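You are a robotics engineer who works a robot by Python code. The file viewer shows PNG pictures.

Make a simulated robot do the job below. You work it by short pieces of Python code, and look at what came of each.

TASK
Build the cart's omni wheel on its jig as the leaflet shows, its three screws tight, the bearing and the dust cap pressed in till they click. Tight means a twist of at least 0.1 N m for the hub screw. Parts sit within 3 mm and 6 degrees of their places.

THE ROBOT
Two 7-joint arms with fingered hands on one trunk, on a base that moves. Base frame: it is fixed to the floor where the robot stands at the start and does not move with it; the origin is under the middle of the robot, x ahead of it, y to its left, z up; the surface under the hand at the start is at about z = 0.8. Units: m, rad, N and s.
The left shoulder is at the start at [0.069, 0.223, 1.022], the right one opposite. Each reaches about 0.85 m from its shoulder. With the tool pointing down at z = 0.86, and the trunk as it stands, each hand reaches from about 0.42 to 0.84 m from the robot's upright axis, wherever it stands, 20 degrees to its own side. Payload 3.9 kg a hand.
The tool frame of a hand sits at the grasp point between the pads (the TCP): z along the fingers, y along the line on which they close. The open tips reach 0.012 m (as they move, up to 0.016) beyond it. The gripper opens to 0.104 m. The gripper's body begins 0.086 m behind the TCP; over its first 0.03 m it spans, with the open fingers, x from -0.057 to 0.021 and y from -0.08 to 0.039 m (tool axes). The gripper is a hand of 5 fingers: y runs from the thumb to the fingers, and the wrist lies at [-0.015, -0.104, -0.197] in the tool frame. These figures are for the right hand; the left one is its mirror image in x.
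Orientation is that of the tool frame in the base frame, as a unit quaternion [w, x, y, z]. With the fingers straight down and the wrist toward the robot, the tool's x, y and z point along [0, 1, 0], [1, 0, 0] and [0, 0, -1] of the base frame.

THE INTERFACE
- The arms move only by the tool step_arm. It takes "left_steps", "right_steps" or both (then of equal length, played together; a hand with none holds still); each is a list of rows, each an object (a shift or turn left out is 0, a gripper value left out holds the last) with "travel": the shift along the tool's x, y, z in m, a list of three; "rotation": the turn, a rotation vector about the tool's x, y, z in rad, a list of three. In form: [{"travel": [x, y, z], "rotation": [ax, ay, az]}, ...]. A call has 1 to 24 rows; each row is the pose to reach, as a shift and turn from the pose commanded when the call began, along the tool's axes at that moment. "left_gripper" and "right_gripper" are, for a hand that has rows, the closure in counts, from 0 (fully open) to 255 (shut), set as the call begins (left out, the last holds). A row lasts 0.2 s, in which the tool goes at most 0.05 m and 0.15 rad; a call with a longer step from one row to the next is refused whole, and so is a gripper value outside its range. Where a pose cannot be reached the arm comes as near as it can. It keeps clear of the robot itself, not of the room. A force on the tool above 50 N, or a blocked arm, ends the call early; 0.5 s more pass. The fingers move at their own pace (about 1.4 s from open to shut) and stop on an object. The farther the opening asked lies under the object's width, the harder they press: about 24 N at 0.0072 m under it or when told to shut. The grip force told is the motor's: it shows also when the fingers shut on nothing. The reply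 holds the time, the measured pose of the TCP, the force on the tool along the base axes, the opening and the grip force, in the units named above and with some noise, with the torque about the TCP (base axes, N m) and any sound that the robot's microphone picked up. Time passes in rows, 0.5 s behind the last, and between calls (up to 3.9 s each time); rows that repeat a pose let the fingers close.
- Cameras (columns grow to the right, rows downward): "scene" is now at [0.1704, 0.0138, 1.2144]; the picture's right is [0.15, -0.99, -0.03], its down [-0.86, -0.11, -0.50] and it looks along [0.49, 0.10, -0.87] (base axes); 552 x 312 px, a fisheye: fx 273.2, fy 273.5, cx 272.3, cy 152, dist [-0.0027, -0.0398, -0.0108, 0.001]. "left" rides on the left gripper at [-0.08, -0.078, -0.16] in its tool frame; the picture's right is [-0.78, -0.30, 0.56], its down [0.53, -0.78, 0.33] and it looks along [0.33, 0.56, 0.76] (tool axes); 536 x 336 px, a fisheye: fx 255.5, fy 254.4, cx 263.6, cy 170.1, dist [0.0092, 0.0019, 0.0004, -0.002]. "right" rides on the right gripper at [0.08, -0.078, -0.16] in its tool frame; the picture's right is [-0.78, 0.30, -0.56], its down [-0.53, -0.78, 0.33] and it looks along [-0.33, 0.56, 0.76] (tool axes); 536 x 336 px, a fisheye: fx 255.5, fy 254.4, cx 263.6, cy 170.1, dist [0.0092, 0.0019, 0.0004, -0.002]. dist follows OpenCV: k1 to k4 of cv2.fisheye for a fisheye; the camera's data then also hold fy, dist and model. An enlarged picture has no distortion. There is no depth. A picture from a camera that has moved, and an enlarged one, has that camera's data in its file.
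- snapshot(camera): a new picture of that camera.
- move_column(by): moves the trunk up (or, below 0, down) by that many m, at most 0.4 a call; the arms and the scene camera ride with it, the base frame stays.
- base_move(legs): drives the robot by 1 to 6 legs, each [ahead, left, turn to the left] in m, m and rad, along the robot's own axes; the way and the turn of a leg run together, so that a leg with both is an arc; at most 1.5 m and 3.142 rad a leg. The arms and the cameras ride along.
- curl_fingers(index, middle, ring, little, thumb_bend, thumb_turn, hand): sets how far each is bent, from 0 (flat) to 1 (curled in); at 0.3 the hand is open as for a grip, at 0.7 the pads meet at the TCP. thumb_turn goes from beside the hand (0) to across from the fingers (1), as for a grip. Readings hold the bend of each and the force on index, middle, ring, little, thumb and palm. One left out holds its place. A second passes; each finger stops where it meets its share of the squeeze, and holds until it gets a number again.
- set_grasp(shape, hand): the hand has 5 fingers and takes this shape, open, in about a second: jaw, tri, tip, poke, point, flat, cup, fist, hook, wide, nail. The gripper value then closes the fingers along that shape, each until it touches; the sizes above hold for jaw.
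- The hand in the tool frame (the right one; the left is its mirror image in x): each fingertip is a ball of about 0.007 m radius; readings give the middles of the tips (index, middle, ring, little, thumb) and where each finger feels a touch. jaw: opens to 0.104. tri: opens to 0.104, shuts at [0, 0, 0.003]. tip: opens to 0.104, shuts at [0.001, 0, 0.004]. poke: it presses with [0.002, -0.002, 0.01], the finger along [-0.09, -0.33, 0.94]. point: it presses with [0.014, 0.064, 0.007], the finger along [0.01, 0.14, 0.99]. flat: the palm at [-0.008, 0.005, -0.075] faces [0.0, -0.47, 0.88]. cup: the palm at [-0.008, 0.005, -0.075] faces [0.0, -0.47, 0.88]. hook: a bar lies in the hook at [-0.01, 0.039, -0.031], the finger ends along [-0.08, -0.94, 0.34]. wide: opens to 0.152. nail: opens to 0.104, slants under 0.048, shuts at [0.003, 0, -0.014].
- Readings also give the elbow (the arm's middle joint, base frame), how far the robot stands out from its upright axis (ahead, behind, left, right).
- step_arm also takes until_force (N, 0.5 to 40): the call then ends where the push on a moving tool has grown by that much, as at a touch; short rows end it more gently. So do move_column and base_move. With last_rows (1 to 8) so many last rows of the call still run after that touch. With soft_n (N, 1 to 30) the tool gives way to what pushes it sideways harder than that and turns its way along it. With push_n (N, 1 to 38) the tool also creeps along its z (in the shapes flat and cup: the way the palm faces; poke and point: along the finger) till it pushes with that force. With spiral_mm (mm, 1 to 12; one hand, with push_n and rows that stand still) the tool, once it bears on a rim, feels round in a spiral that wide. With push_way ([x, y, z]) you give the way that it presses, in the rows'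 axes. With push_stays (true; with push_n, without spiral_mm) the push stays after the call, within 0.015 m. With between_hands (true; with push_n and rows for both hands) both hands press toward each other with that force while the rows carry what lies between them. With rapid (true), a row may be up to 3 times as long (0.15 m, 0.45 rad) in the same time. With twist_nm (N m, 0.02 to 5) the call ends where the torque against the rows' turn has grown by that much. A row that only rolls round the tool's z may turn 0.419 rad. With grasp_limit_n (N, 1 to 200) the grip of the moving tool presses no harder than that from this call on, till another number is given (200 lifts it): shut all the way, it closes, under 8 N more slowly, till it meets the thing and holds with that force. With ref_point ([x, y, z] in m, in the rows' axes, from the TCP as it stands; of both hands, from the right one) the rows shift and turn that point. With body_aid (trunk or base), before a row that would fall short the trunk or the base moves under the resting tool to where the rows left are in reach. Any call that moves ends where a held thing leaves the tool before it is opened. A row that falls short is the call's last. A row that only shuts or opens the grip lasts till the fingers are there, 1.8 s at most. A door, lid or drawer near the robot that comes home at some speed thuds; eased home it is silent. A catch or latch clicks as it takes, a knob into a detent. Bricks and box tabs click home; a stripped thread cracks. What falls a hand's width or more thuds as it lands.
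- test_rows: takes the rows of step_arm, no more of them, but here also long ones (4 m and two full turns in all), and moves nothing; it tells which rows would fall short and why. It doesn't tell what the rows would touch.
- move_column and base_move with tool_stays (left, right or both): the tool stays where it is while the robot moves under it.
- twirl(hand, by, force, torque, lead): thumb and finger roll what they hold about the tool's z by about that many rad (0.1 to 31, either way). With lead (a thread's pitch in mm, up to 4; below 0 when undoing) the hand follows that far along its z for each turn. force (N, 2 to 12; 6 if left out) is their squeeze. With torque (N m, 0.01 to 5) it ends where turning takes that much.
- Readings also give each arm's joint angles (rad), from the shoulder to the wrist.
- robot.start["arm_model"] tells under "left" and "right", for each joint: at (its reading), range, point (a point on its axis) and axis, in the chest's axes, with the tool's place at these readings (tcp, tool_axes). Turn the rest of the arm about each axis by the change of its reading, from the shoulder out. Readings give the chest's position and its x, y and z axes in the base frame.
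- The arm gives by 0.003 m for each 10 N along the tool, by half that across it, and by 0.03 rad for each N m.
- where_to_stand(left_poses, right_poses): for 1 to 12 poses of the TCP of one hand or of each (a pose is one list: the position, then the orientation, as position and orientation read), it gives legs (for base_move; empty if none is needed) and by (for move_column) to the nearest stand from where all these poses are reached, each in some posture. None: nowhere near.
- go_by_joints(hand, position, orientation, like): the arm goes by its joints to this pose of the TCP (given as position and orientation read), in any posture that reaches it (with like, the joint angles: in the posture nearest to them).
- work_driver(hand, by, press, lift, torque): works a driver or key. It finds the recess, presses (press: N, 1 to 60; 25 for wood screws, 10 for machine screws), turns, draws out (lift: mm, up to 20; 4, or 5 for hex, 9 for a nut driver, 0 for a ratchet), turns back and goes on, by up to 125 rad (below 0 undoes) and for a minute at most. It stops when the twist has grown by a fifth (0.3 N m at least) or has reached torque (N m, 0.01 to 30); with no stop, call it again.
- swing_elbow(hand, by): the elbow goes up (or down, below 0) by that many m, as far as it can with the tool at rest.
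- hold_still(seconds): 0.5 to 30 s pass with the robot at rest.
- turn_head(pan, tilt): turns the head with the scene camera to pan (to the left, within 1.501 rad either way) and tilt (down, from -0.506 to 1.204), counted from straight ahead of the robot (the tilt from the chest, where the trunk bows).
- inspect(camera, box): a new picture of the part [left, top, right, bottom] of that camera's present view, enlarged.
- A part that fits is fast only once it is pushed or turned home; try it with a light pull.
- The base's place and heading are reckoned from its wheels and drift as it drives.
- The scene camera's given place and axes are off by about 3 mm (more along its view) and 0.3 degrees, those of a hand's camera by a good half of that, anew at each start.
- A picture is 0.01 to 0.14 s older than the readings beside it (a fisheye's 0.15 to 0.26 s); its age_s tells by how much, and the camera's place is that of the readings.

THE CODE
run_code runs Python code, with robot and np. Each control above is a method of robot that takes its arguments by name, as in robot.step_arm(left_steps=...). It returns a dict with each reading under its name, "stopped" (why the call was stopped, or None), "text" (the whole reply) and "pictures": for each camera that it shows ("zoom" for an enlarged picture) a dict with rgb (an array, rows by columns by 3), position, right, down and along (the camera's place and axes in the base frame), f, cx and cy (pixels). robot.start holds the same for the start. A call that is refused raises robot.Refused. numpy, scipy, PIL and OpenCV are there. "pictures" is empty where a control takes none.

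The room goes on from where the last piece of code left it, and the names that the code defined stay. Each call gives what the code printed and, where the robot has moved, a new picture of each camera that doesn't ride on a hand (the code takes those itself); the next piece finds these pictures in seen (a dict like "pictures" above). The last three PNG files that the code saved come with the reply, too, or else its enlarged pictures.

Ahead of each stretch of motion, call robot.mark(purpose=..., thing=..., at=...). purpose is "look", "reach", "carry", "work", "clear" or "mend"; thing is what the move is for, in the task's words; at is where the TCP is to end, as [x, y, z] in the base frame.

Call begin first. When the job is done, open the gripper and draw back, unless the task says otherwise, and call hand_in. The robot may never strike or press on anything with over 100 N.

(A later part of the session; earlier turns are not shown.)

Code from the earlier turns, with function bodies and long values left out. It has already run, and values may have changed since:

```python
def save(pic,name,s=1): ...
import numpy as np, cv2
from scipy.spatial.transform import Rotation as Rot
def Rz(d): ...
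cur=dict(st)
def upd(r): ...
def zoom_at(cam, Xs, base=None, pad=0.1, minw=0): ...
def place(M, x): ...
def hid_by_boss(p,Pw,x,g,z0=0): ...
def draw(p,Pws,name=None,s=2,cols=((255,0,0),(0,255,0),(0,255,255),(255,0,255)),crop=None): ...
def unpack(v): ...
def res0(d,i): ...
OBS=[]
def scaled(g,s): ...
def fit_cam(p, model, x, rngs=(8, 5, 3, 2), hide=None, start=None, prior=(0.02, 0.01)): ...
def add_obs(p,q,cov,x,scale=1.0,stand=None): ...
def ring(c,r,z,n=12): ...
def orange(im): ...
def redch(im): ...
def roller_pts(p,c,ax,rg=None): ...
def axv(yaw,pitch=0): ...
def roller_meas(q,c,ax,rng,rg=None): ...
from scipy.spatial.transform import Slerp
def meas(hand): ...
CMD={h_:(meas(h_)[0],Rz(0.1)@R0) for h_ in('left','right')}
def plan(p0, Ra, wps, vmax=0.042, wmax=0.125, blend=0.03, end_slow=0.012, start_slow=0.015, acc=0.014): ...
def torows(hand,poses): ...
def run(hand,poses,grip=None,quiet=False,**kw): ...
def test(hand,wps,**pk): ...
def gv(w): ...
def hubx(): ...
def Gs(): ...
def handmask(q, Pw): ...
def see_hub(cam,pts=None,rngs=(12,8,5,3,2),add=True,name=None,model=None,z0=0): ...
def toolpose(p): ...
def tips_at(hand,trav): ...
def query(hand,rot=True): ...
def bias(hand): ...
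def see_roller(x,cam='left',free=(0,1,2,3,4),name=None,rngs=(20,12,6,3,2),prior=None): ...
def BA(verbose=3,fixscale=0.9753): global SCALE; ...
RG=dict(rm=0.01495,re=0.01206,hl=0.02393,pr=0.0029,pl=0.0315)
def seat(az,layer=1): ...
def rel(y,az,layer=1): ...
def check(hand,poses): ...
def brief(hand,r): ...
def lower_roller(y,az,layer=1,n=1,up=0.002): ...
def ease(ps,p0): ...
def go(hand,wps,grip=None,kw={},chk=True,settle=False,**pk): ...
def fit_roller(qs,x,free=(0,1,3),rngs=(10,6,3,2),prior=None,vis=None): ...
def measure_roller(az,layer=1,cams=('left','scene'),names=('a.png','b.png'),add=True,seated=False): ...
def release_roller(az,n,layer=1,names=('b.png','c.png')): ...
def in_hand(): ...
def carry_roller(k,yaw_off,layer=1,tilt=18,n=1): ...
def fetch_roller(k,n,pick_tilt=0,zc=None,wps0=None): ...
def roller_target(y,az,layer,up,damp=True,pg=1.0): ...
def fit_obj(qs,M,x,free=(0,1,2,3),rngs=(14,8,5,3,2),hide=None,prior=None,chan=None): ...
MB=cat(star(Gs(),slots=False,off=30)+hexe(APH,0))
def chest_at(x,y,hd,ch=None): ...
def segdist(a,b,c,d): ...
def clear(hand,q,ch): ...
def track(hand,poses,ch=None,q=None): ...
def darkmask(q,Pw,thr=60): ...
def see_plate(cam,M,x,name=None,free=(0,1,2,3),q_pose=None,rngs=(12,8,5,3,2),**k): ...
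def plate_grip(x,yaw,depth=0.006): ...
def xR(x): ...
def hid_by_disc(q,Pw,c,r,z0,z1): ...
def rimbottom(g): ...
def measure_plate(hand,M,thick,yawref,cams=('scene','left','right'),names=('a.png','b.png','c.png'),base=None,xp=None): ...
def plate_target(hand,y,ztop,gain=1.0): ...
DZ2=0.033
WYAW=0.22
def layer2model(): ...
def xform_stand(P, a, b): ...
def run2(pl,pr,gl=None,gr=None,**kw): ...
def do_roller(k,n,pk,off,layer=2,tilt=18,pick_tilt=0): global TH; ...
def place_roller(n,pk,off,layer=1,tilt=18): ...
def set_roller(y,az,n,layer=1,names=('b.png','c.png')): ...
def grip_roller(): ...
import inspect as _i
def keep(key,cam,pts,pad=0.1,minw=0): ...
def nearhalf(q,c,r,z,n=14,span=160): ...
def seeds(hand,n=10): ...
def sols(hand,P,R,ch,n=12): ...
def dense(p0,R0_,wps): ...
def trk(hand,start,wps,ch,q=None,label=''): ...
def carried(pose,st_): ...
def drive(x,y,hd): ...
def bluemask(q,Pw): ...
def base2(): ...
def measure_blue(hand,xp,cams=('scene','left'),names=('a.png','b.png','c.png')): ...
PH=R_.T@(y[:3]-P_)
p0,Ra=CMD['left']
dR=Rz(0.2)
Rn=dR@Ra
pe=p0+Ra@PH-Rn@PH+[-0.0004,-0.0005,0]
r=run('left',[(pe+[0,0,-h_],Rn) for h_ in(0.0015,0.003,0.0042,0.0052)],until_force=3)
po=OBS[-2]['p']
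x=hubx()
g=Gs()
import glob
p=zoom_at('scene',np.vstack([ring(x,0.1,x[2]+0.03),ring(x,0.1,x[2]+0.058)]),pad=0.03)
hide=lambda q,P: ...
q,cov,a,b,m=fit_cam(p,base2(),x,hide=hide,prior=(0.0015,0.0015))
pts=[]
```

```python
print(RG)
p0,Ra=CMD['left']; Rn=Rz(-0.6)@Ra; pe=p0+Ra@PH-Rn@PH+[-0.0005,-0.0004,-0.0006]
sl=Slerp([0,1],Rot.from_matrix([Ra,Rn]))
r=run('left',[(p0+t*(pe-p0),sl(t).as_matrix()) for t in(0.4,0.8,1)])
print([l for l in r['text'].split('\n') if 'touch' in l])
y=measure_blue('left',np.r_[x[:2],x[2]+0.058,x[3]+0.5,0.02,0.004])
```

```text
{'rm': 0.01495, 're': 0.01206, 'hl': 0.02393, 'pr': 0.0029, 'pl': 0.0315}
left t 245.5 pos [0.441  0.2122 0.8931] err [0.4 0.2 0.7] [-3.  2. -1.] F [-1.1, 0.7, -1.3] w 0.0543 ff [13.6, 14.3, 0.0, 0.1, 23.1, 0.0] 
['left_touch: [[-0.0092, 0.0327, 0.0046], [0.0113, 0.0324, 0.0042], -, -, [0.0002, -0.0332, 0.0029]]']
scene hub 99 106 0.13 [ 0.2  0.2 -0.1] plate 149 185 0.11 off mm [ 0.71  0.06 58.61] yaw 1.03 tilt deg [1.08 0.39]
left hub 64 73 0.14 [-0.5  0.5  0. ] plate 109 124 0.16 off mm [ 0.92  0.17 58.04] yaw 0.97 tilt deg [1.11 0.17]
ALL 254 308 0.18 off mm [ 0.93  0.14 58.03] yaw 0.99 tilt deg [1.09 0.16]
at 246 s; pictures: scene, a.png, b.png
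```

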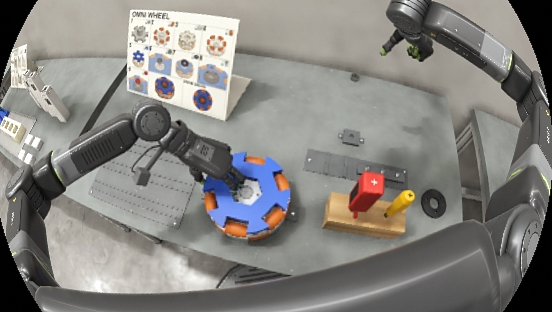

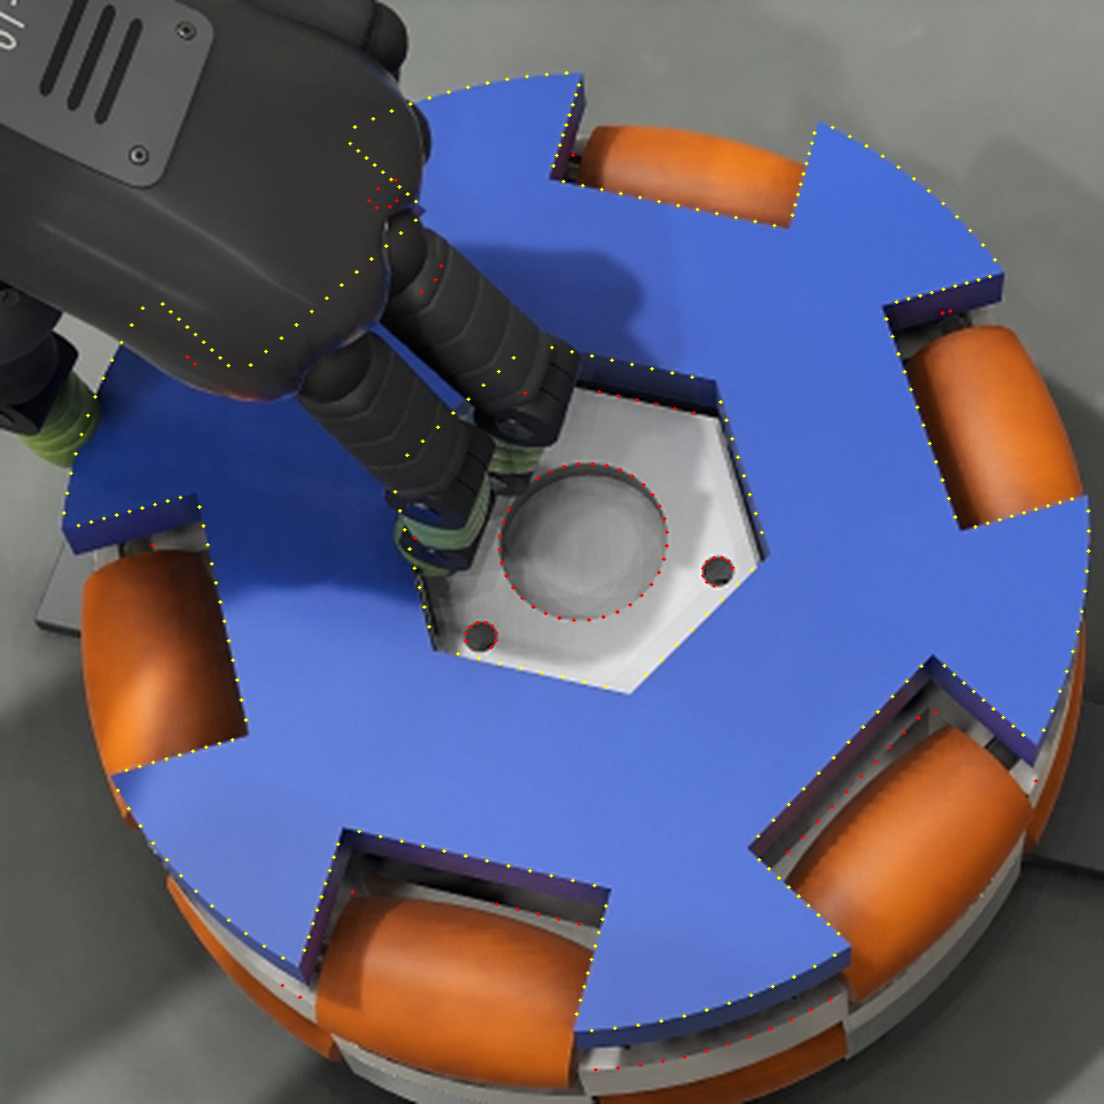

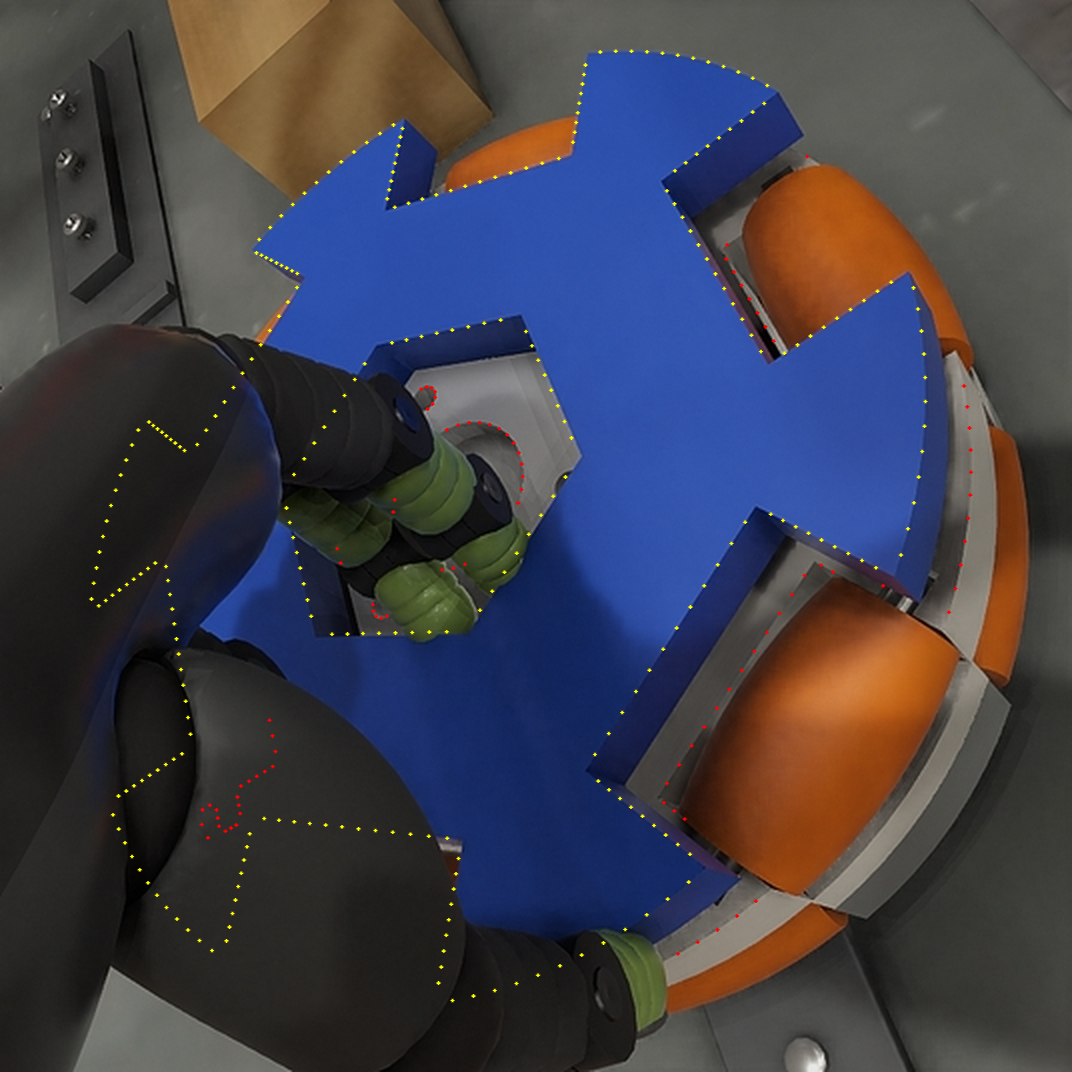

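```python
p0,Ra=CMD['left']; Rn=Rz(-0.9)@Ra; pe=p0+[-0.0001,0.0002,0.0]
sl=Slerp([0,1],Rot.from_matrix([Ra,Rn]))
r=run('left',[(p0+t*(pe-p0),sl(t).as_matrix()) for t in(0.4,0.8,1)])
y=measure_blue('left',np.r_[x[:2],x[2]+0.058,x[3]+0.5,0.02,0.004])
```

```text
left t 246.5 pos [0.4405 0.212  0.8935] err [ 0.  -0.2  1.1] [3. 2. 6.] F [0.5, -0.6, -1.4] w 0.054 ff [14.5, 13.5, 0.0, 0.0, 23.9, 0.0] 
scene hub 81 98 0.15 [0.2 0.3 0.1] plate 155 179 0.11 off mm [-1.99 -0.21 58.52] yaw -0.28 tilt deg [0.9  0.28]
left hub 45 55 0.14 [0.6 0.2 0.5] plate 108 125 0.18 off mm [-1.82 -0.04 58.1 ] yaw -0.24 tilt deg [1.41 0.2 ]
ALL 259 306 0.21 off mm [-1.8  -0.16 58.02] yaw -0.22 tilt deg [1.21 0.16]
at 247 s; pictures: scene, a.png, b.png
```

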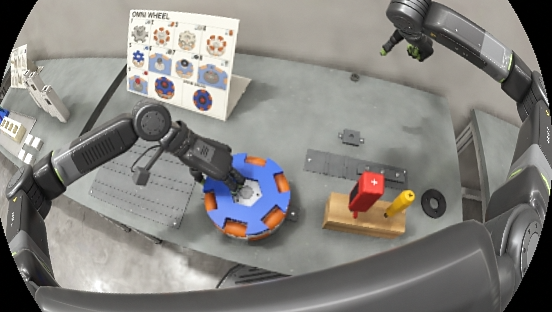

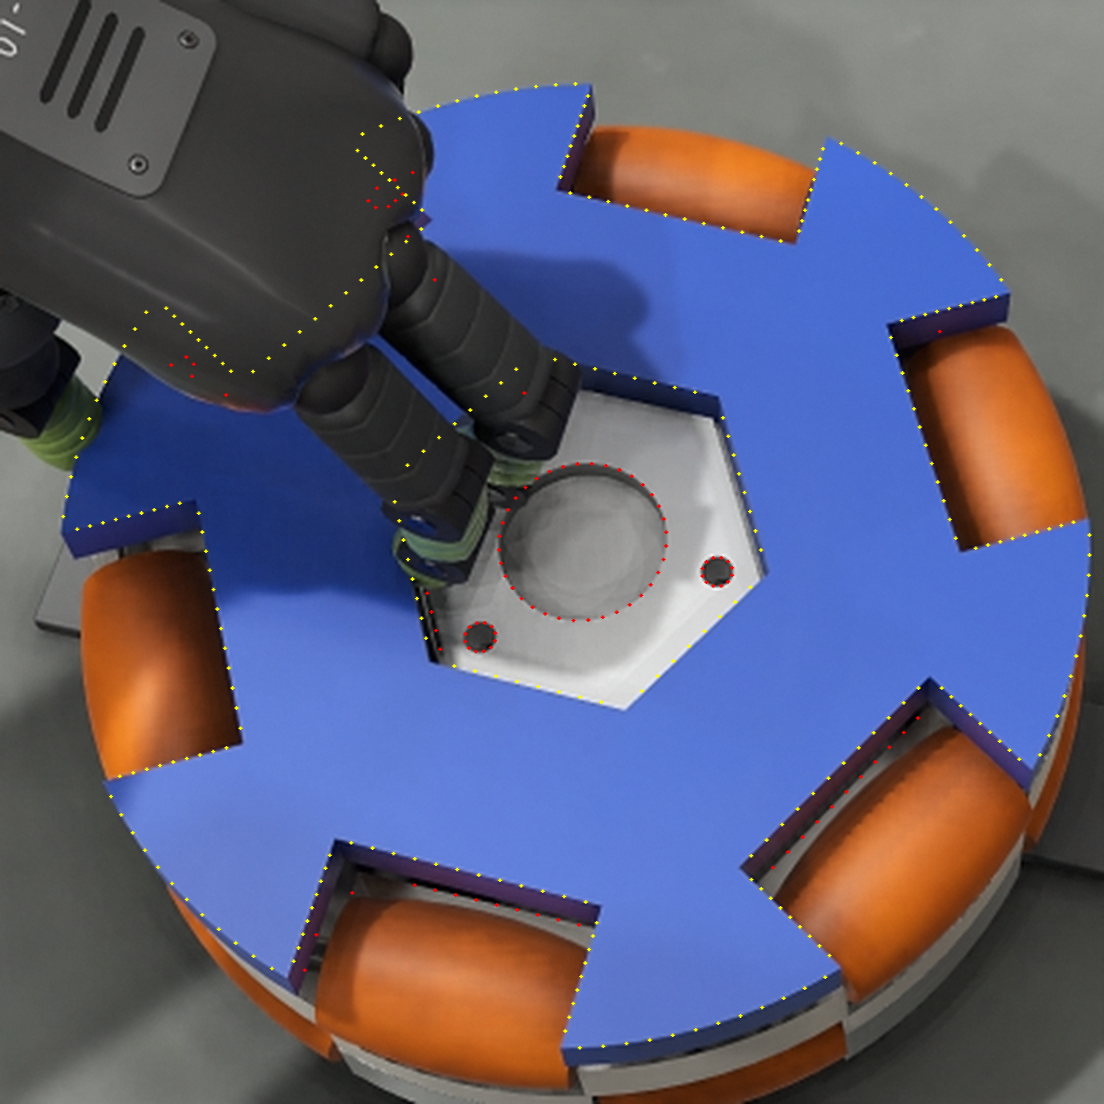

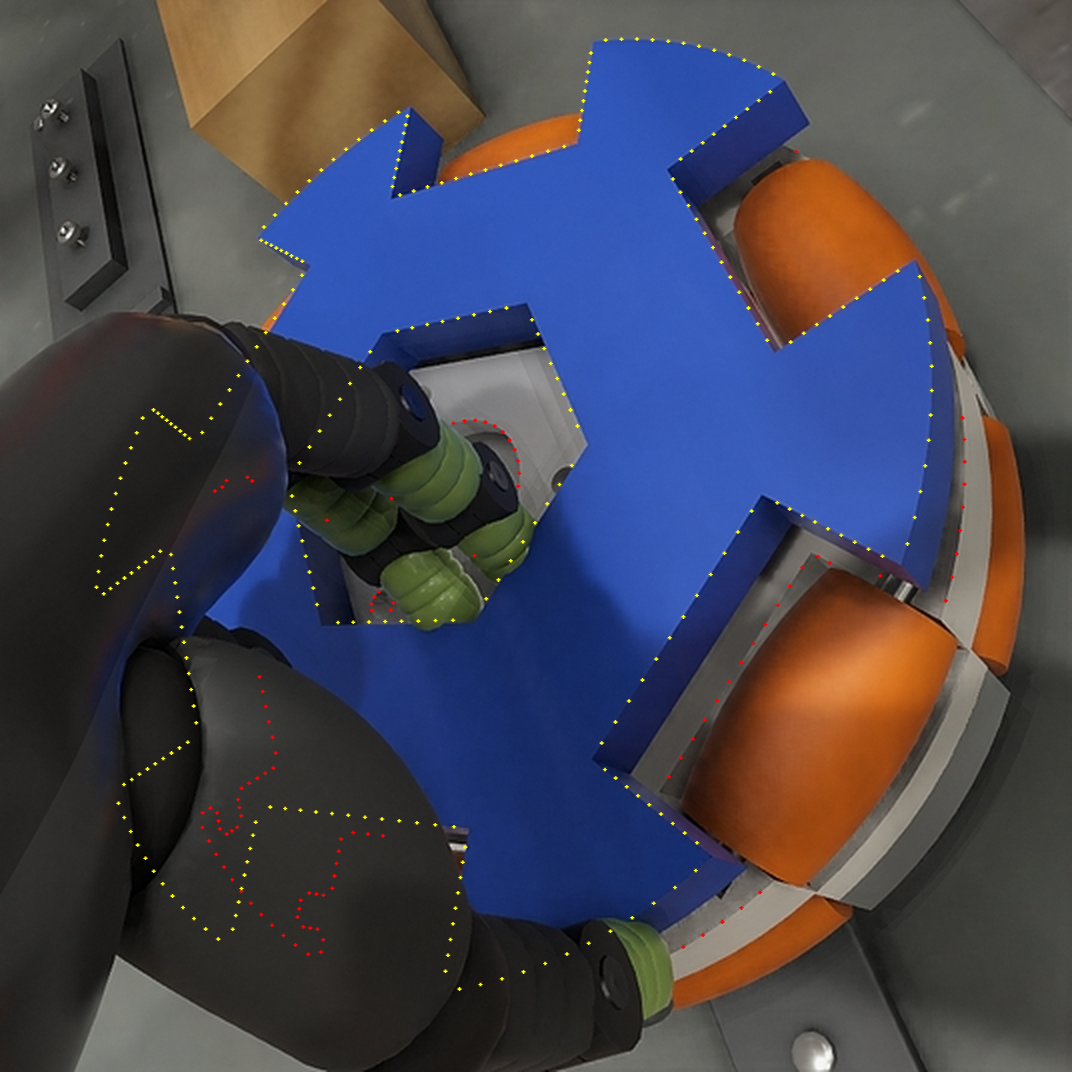

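```python
p0,Ra=CMD['left']; Rn=Rz(0.4)@Ra; pe=p0+[0.0009,0.0001,0.0]
sl=Slerp([0,1],Rot.from_matrix([Ra,Rn]))
r=run('left',[(p0+t*(pe-p0),sl(t).as_matrix()) for t in(0.4,0.8,1,1)])
y=measure_blue('left',np.r_[x[0]-0.0005,x[1],x[2]+0.058,x[3]+0.3,0.02,0.004])
```

```text
left t 247.5 pos [0.4402 0.2126 0.8925] err [-1.2  0.3  0.1] [ 1.  2. -0.] F [0.5, 0.5, -2.3] w 0.054 ff [15.0, 13.2, 0.0, 0.0, 23.9, 0.1] 
scene hub 94 104 0.11 [0.2 0.2 0.1] plate 153 179 0.12 off mm [-1.72  0.45 59.25] yaw -0.81 tilt deg [1.16 0.33]
left hub 46 54 0.15 [ 0.2  0.1 -0.2] plate 111 125 0.14 off mm [-1.51  0.61 58.73] yaw -0.81 tilt deg [1.65 0.33]
ALL 255 306 0.19 off mm [-1.51  0.48 58.71] yaw -0.78 tilt deg [1.42 0.21]
at 248 s; pictures: scene, a.png, b.png
```

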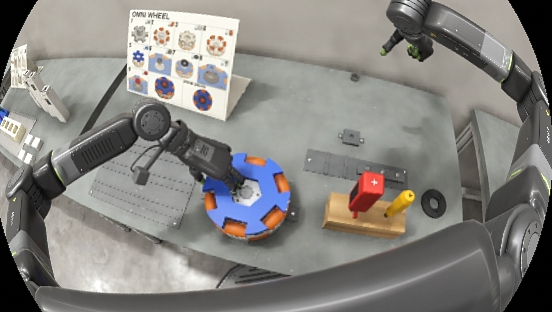

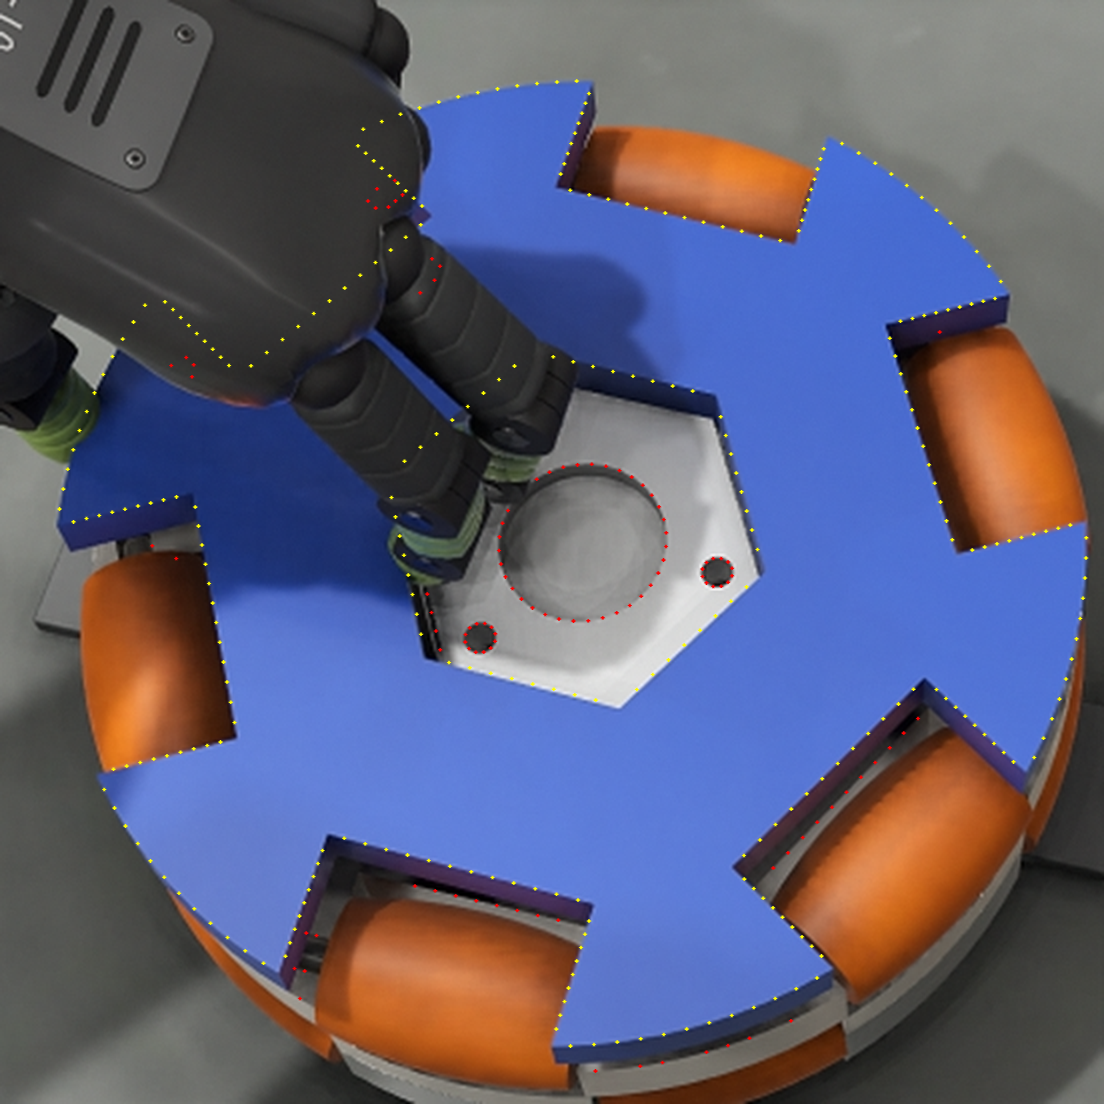

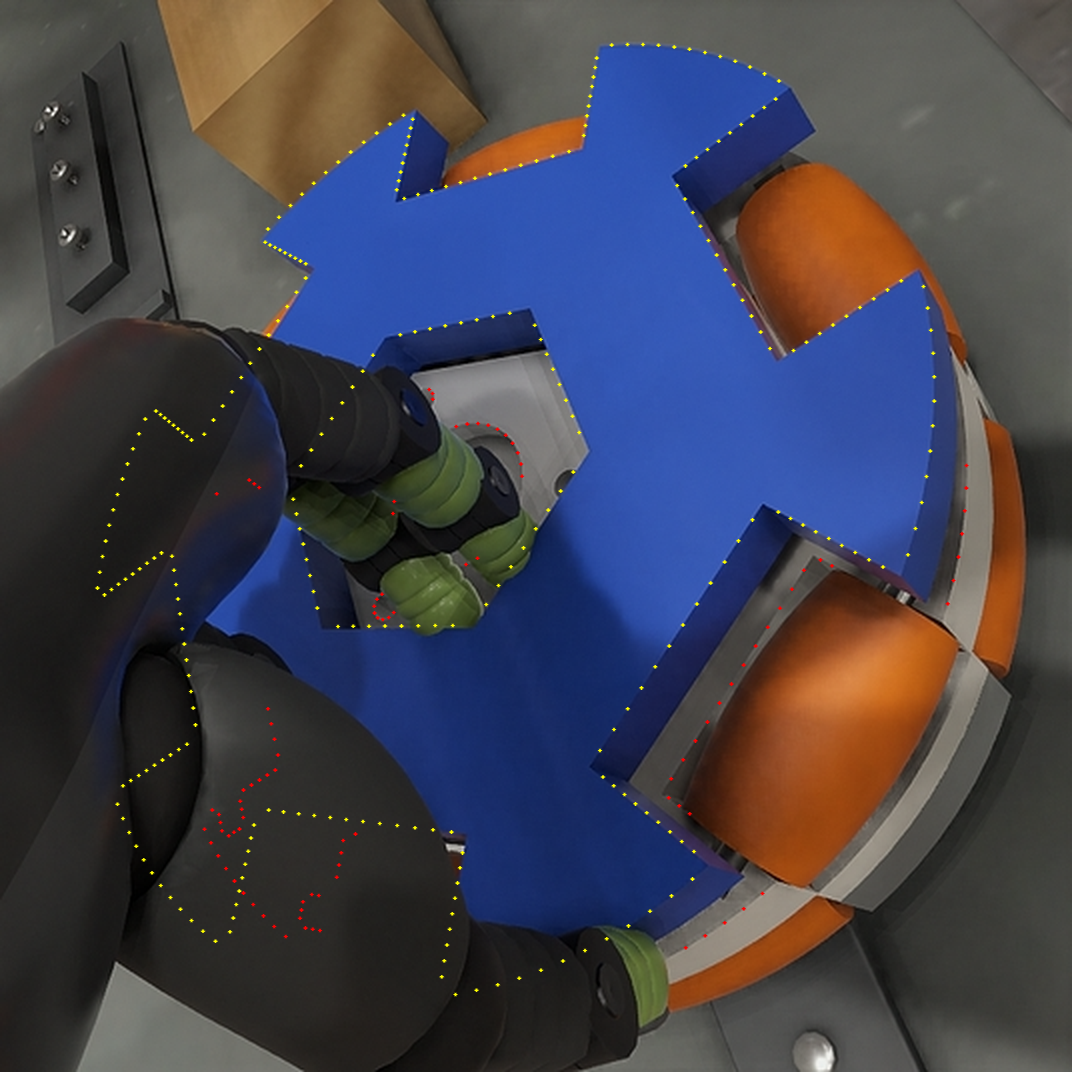

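```python
r=upd(robot.hold_still(seconds=0.6)); brief('left',r); print(cur['left_mean force'],cur['left_torque'],cur['left_fingertips'],[l for l in r['text'].split('\n') if 'touch' in l])
y=measure_blue('left',np.r_[x[0]-0.001,x[1],x[2]+0.058,x[3]-0.3,0.02,0.004])
z=zoom_at('scene',ring(x,0.045,x[2]+0.05)); save(z,'c.png',2)
```

```text
left t 248.1 pos [0.4401 0.2124 0.8924] err [-1.3  0.1  0. ] [1. 2. 2.] F [1.7, 0.5, -2.4] w 0.054 ff [15.0, 13.0, 0.0, 0.0, 24.0, 0.0] 
[1.73, 0.32, -2.29] [0.13, -0.03, 0.13] [[-0.0098, 0.0374, 0.004], [0.0088, 0.0351, 0.0041], [0.0244, -0.0057, -0.0653], [0.0375, -0.0063, -0.0708], [0.0006, -0.0382, 0.0032]] ['left_touch: [[-0.0108, 0.0333, 0.0039], [0.0101, 0.0326, 0.0044], -, -, [0.0007, -0.0328, 0.0031]]']
scene hub 86 99 0.12 [ 0.3  0.2 -0. ] plate 149 176 0.11 off mm [-2.07 -0.19 58.98] yaw -0.6 tilt deg [ 1.03 -0.08]
left hub 44 57 0.13 [ 0.8 -0.8  0.2] plate 110 129 0.17 off mm [-1.78  0.09 58.41] yaw -0.65 tilt deg [ 1.49 -0.05]
ALL 250 309 0.23 off mm [-1.79 -0.12 58.3 ] yaw -0.59 tilt deg [ 1.24 -0.2 ]
at 248 s; pictures: scene, a.png, b.png, c.png
```

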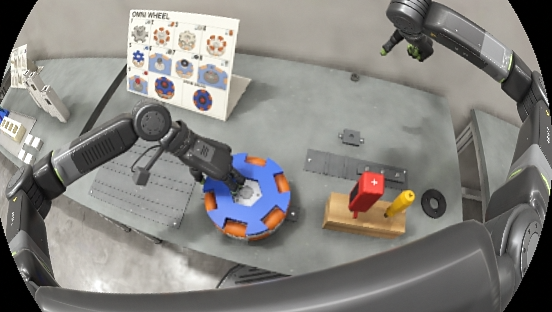

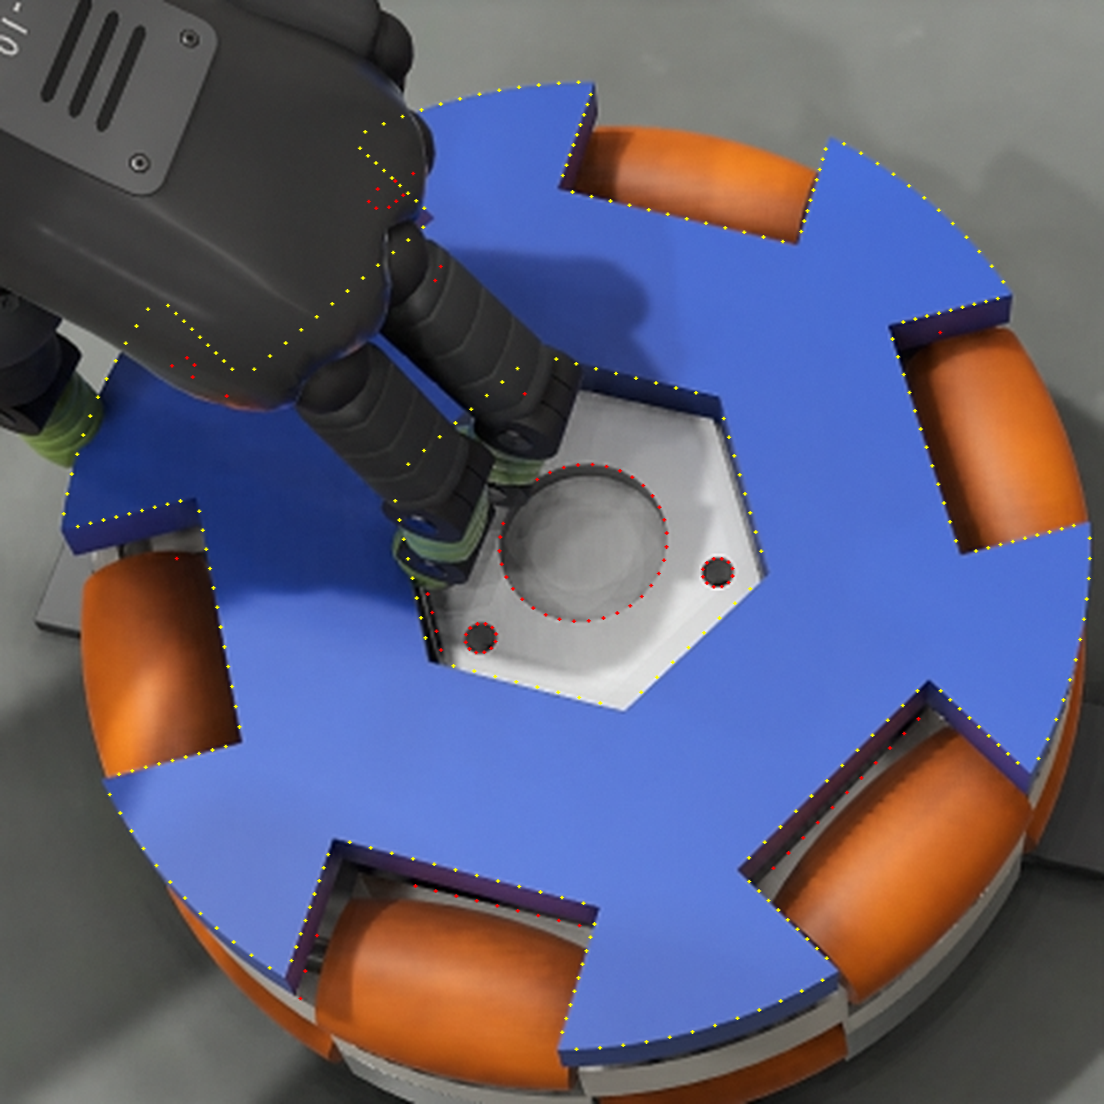

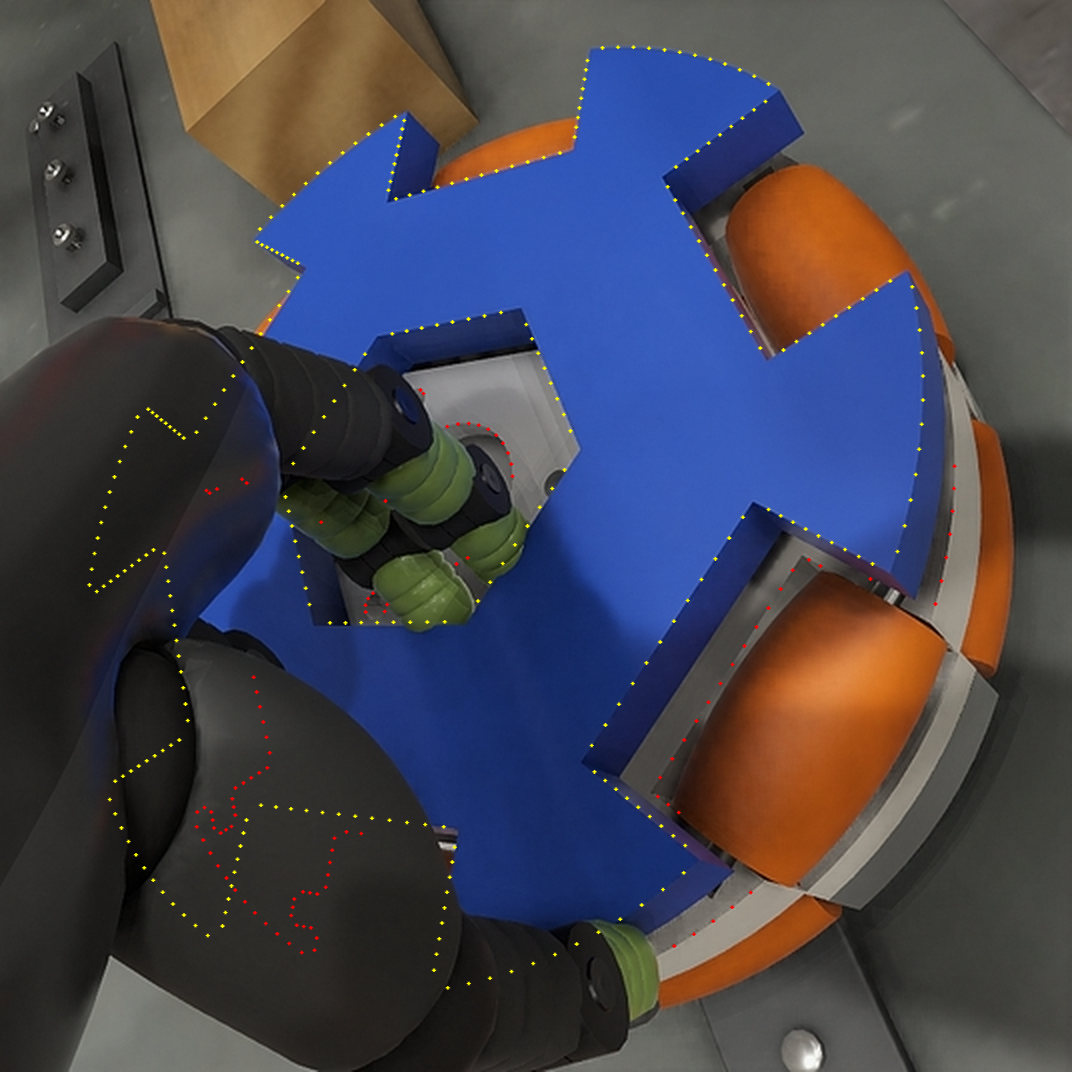

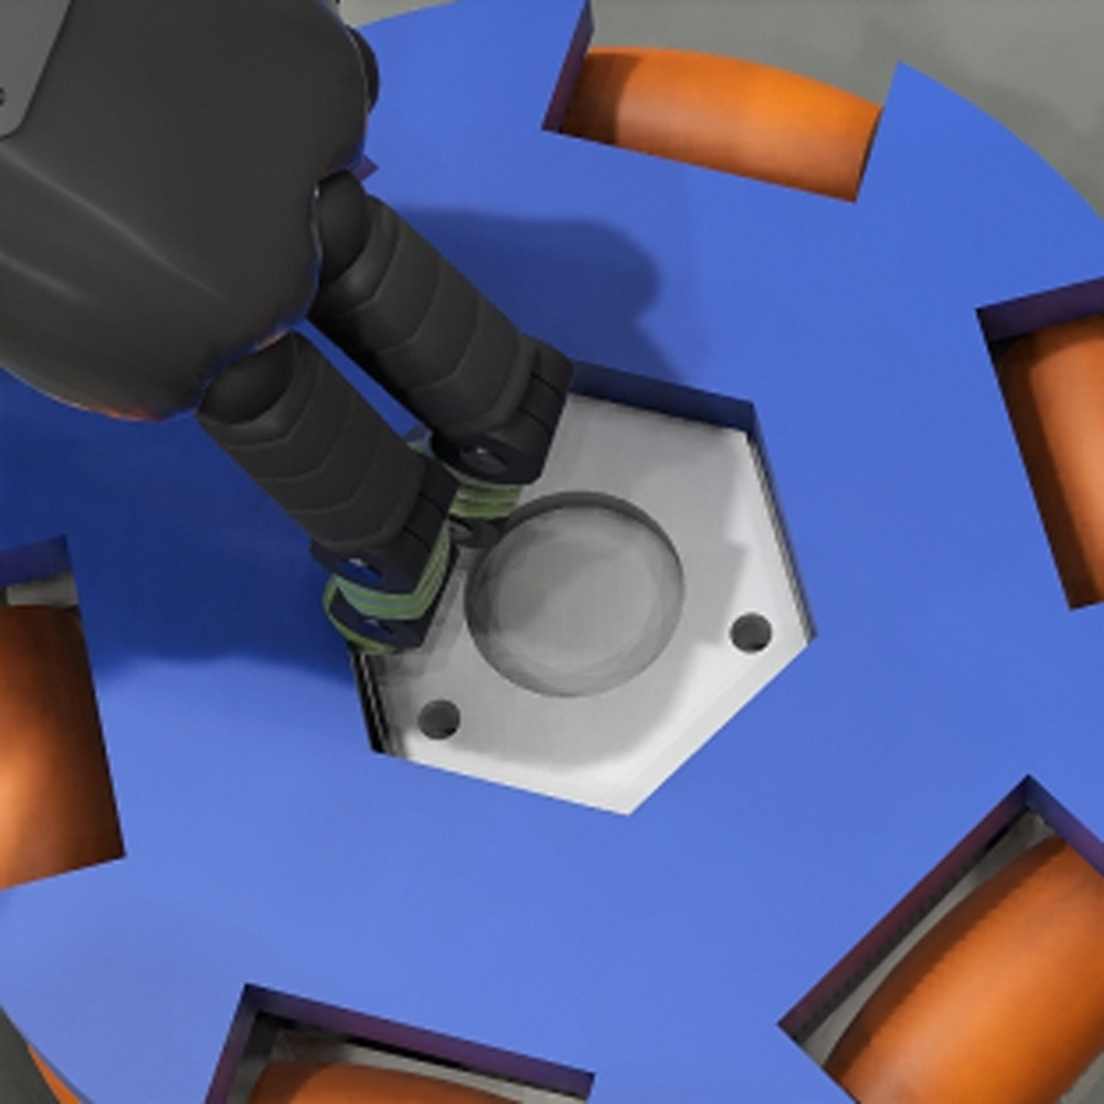

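```python
p0,Ra=CMD['left']; Rn=Rz(0.3)@Ra; pe=p0+[0.0016,0.0,-0.0002]
sl=Slerp([0,1],Rot.from_matrix([Ra,Rn]))
r=run('left',[(p0+t*(pe-p0),sl(t).as_matrix()) for t in(0.35,0.7,1,1,1)])
print(cur['left_mean force'],cur['left_torque'])
y=measure_blue('left',np.r_[x[0]-0.0005,x[1],x[2]+0.058,x[3]+0.1,0.02,0.002])
```

```text
left t 249.2 pos [0.4423 0.2116 0.8917] err [-0.7 -0.7 -0.5] [-5.  4.  0.] F [0.1, -0.5, -0.4] w 0.054 ff [14.1, 15.2, 0.0, 0.0, 23.8, 0.0] 
[-0.22, -0.02, -0.53] [0.07, -0.03, -0.02]
scene hub 103 111 0.12 [ 0.2  0.2 -0.1] plate 141 178 0.12 off mm [-0.31 -0.33 58.74] yaw -1.37 tilt deg [1.01 0.41]
left hub 51 63 0.11 [ 0.7 -0.5  0.7] plate 104 119 0.15 off mm [-0.32 -0.14 58.06] yaw -1.48 tilt deg [1.19 0.25]
ALL 230 299 0.27 off mm [-0.19 -0.19 58.14] yaw -1.41 tilt deg [1.01 0.17]
at 249 s; pictures: scene, a.png, b.png
```

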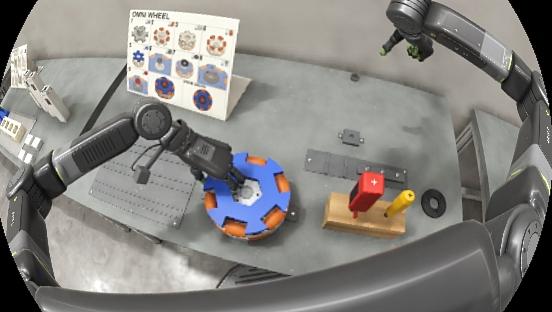

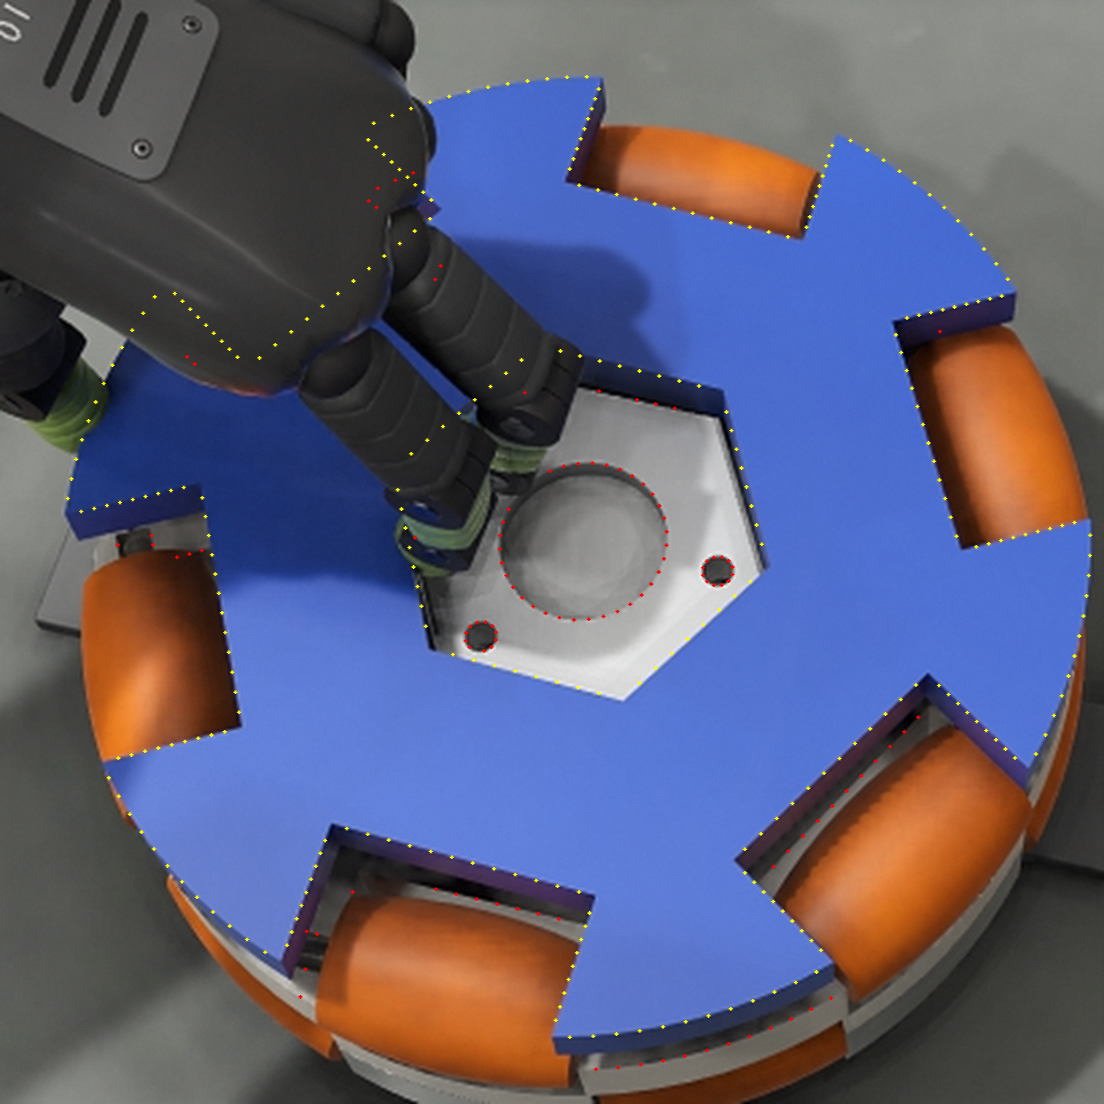

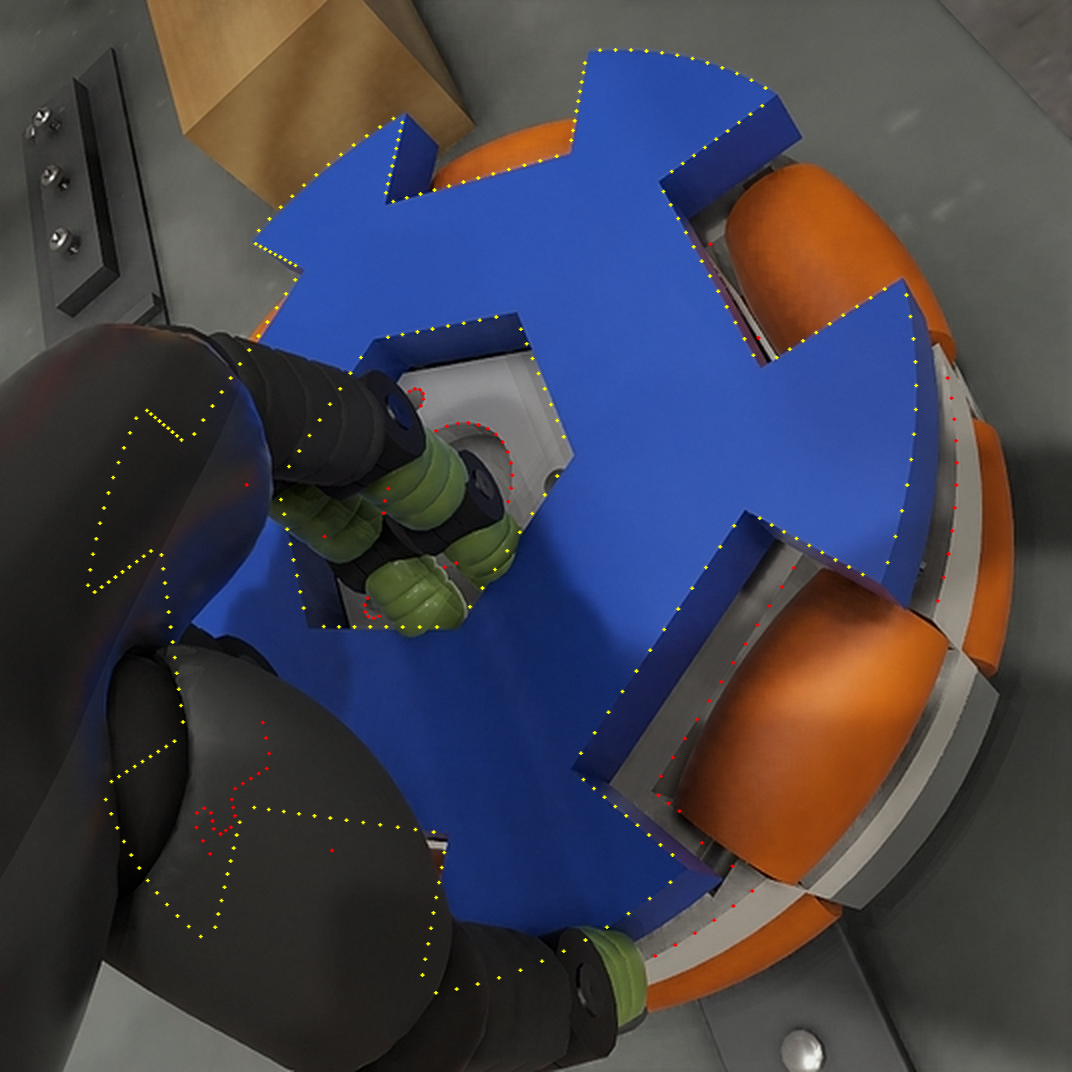

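```python
p0,Ra=CMD['left']; Rn=Rz(1.35)@Ra; piv=np.array([0,0.052,0]); pe=p0+Ra@piv-Rn@piv+[0,0.0003,0.0]
sl=Slerp([0,1],Rot.from_matrix([Ra,Rn]))
r=run('left',[(p0+t*(pe-p0),sl(t).as_matrix()) for t in(0.35,0.7,1,1,1)])
print(cur['left_mean force'],cur['left_torque'])
y=measure_blue('left',np.r_[x[0],x[1],x[2]+0.058,x[3]+0.1,0.02,0.002])
```

```text
left t 250.3 pos [0.4421 0.2135 0.8929] err [0.3 0.7 0.7] [ 3.  4. -3.] F [0.0, -0.9, 0.2] w 0.054 ff [14.3, 15.8, 0.0, 0.1, 23.4, 0.0] 
[0.46, -0.24, -0.17] [0.05, -0.04, 0.01]
scene hub 99 107 0.14 [0.2 0.2 0. ] plate 145 178 0.1 off mm [ 0.72  0.14 58.43] yaw 0.9 tilt deg [1.26 0.6 ]
left hub 63 74 0.1 [-0.1 -0.2  0.4] plate 109 128 0.15 off mm [ 0.94  0.38 57.99] yaw 0.92 tilt deg [1.47 0.45]
ALL 254 308 0.16 off mm [ 0.93  0.22 57.86] yaw 0.9 tilt deg [1.36 0.44]
at 250 s; pictures: scene, a.png, b.png
```

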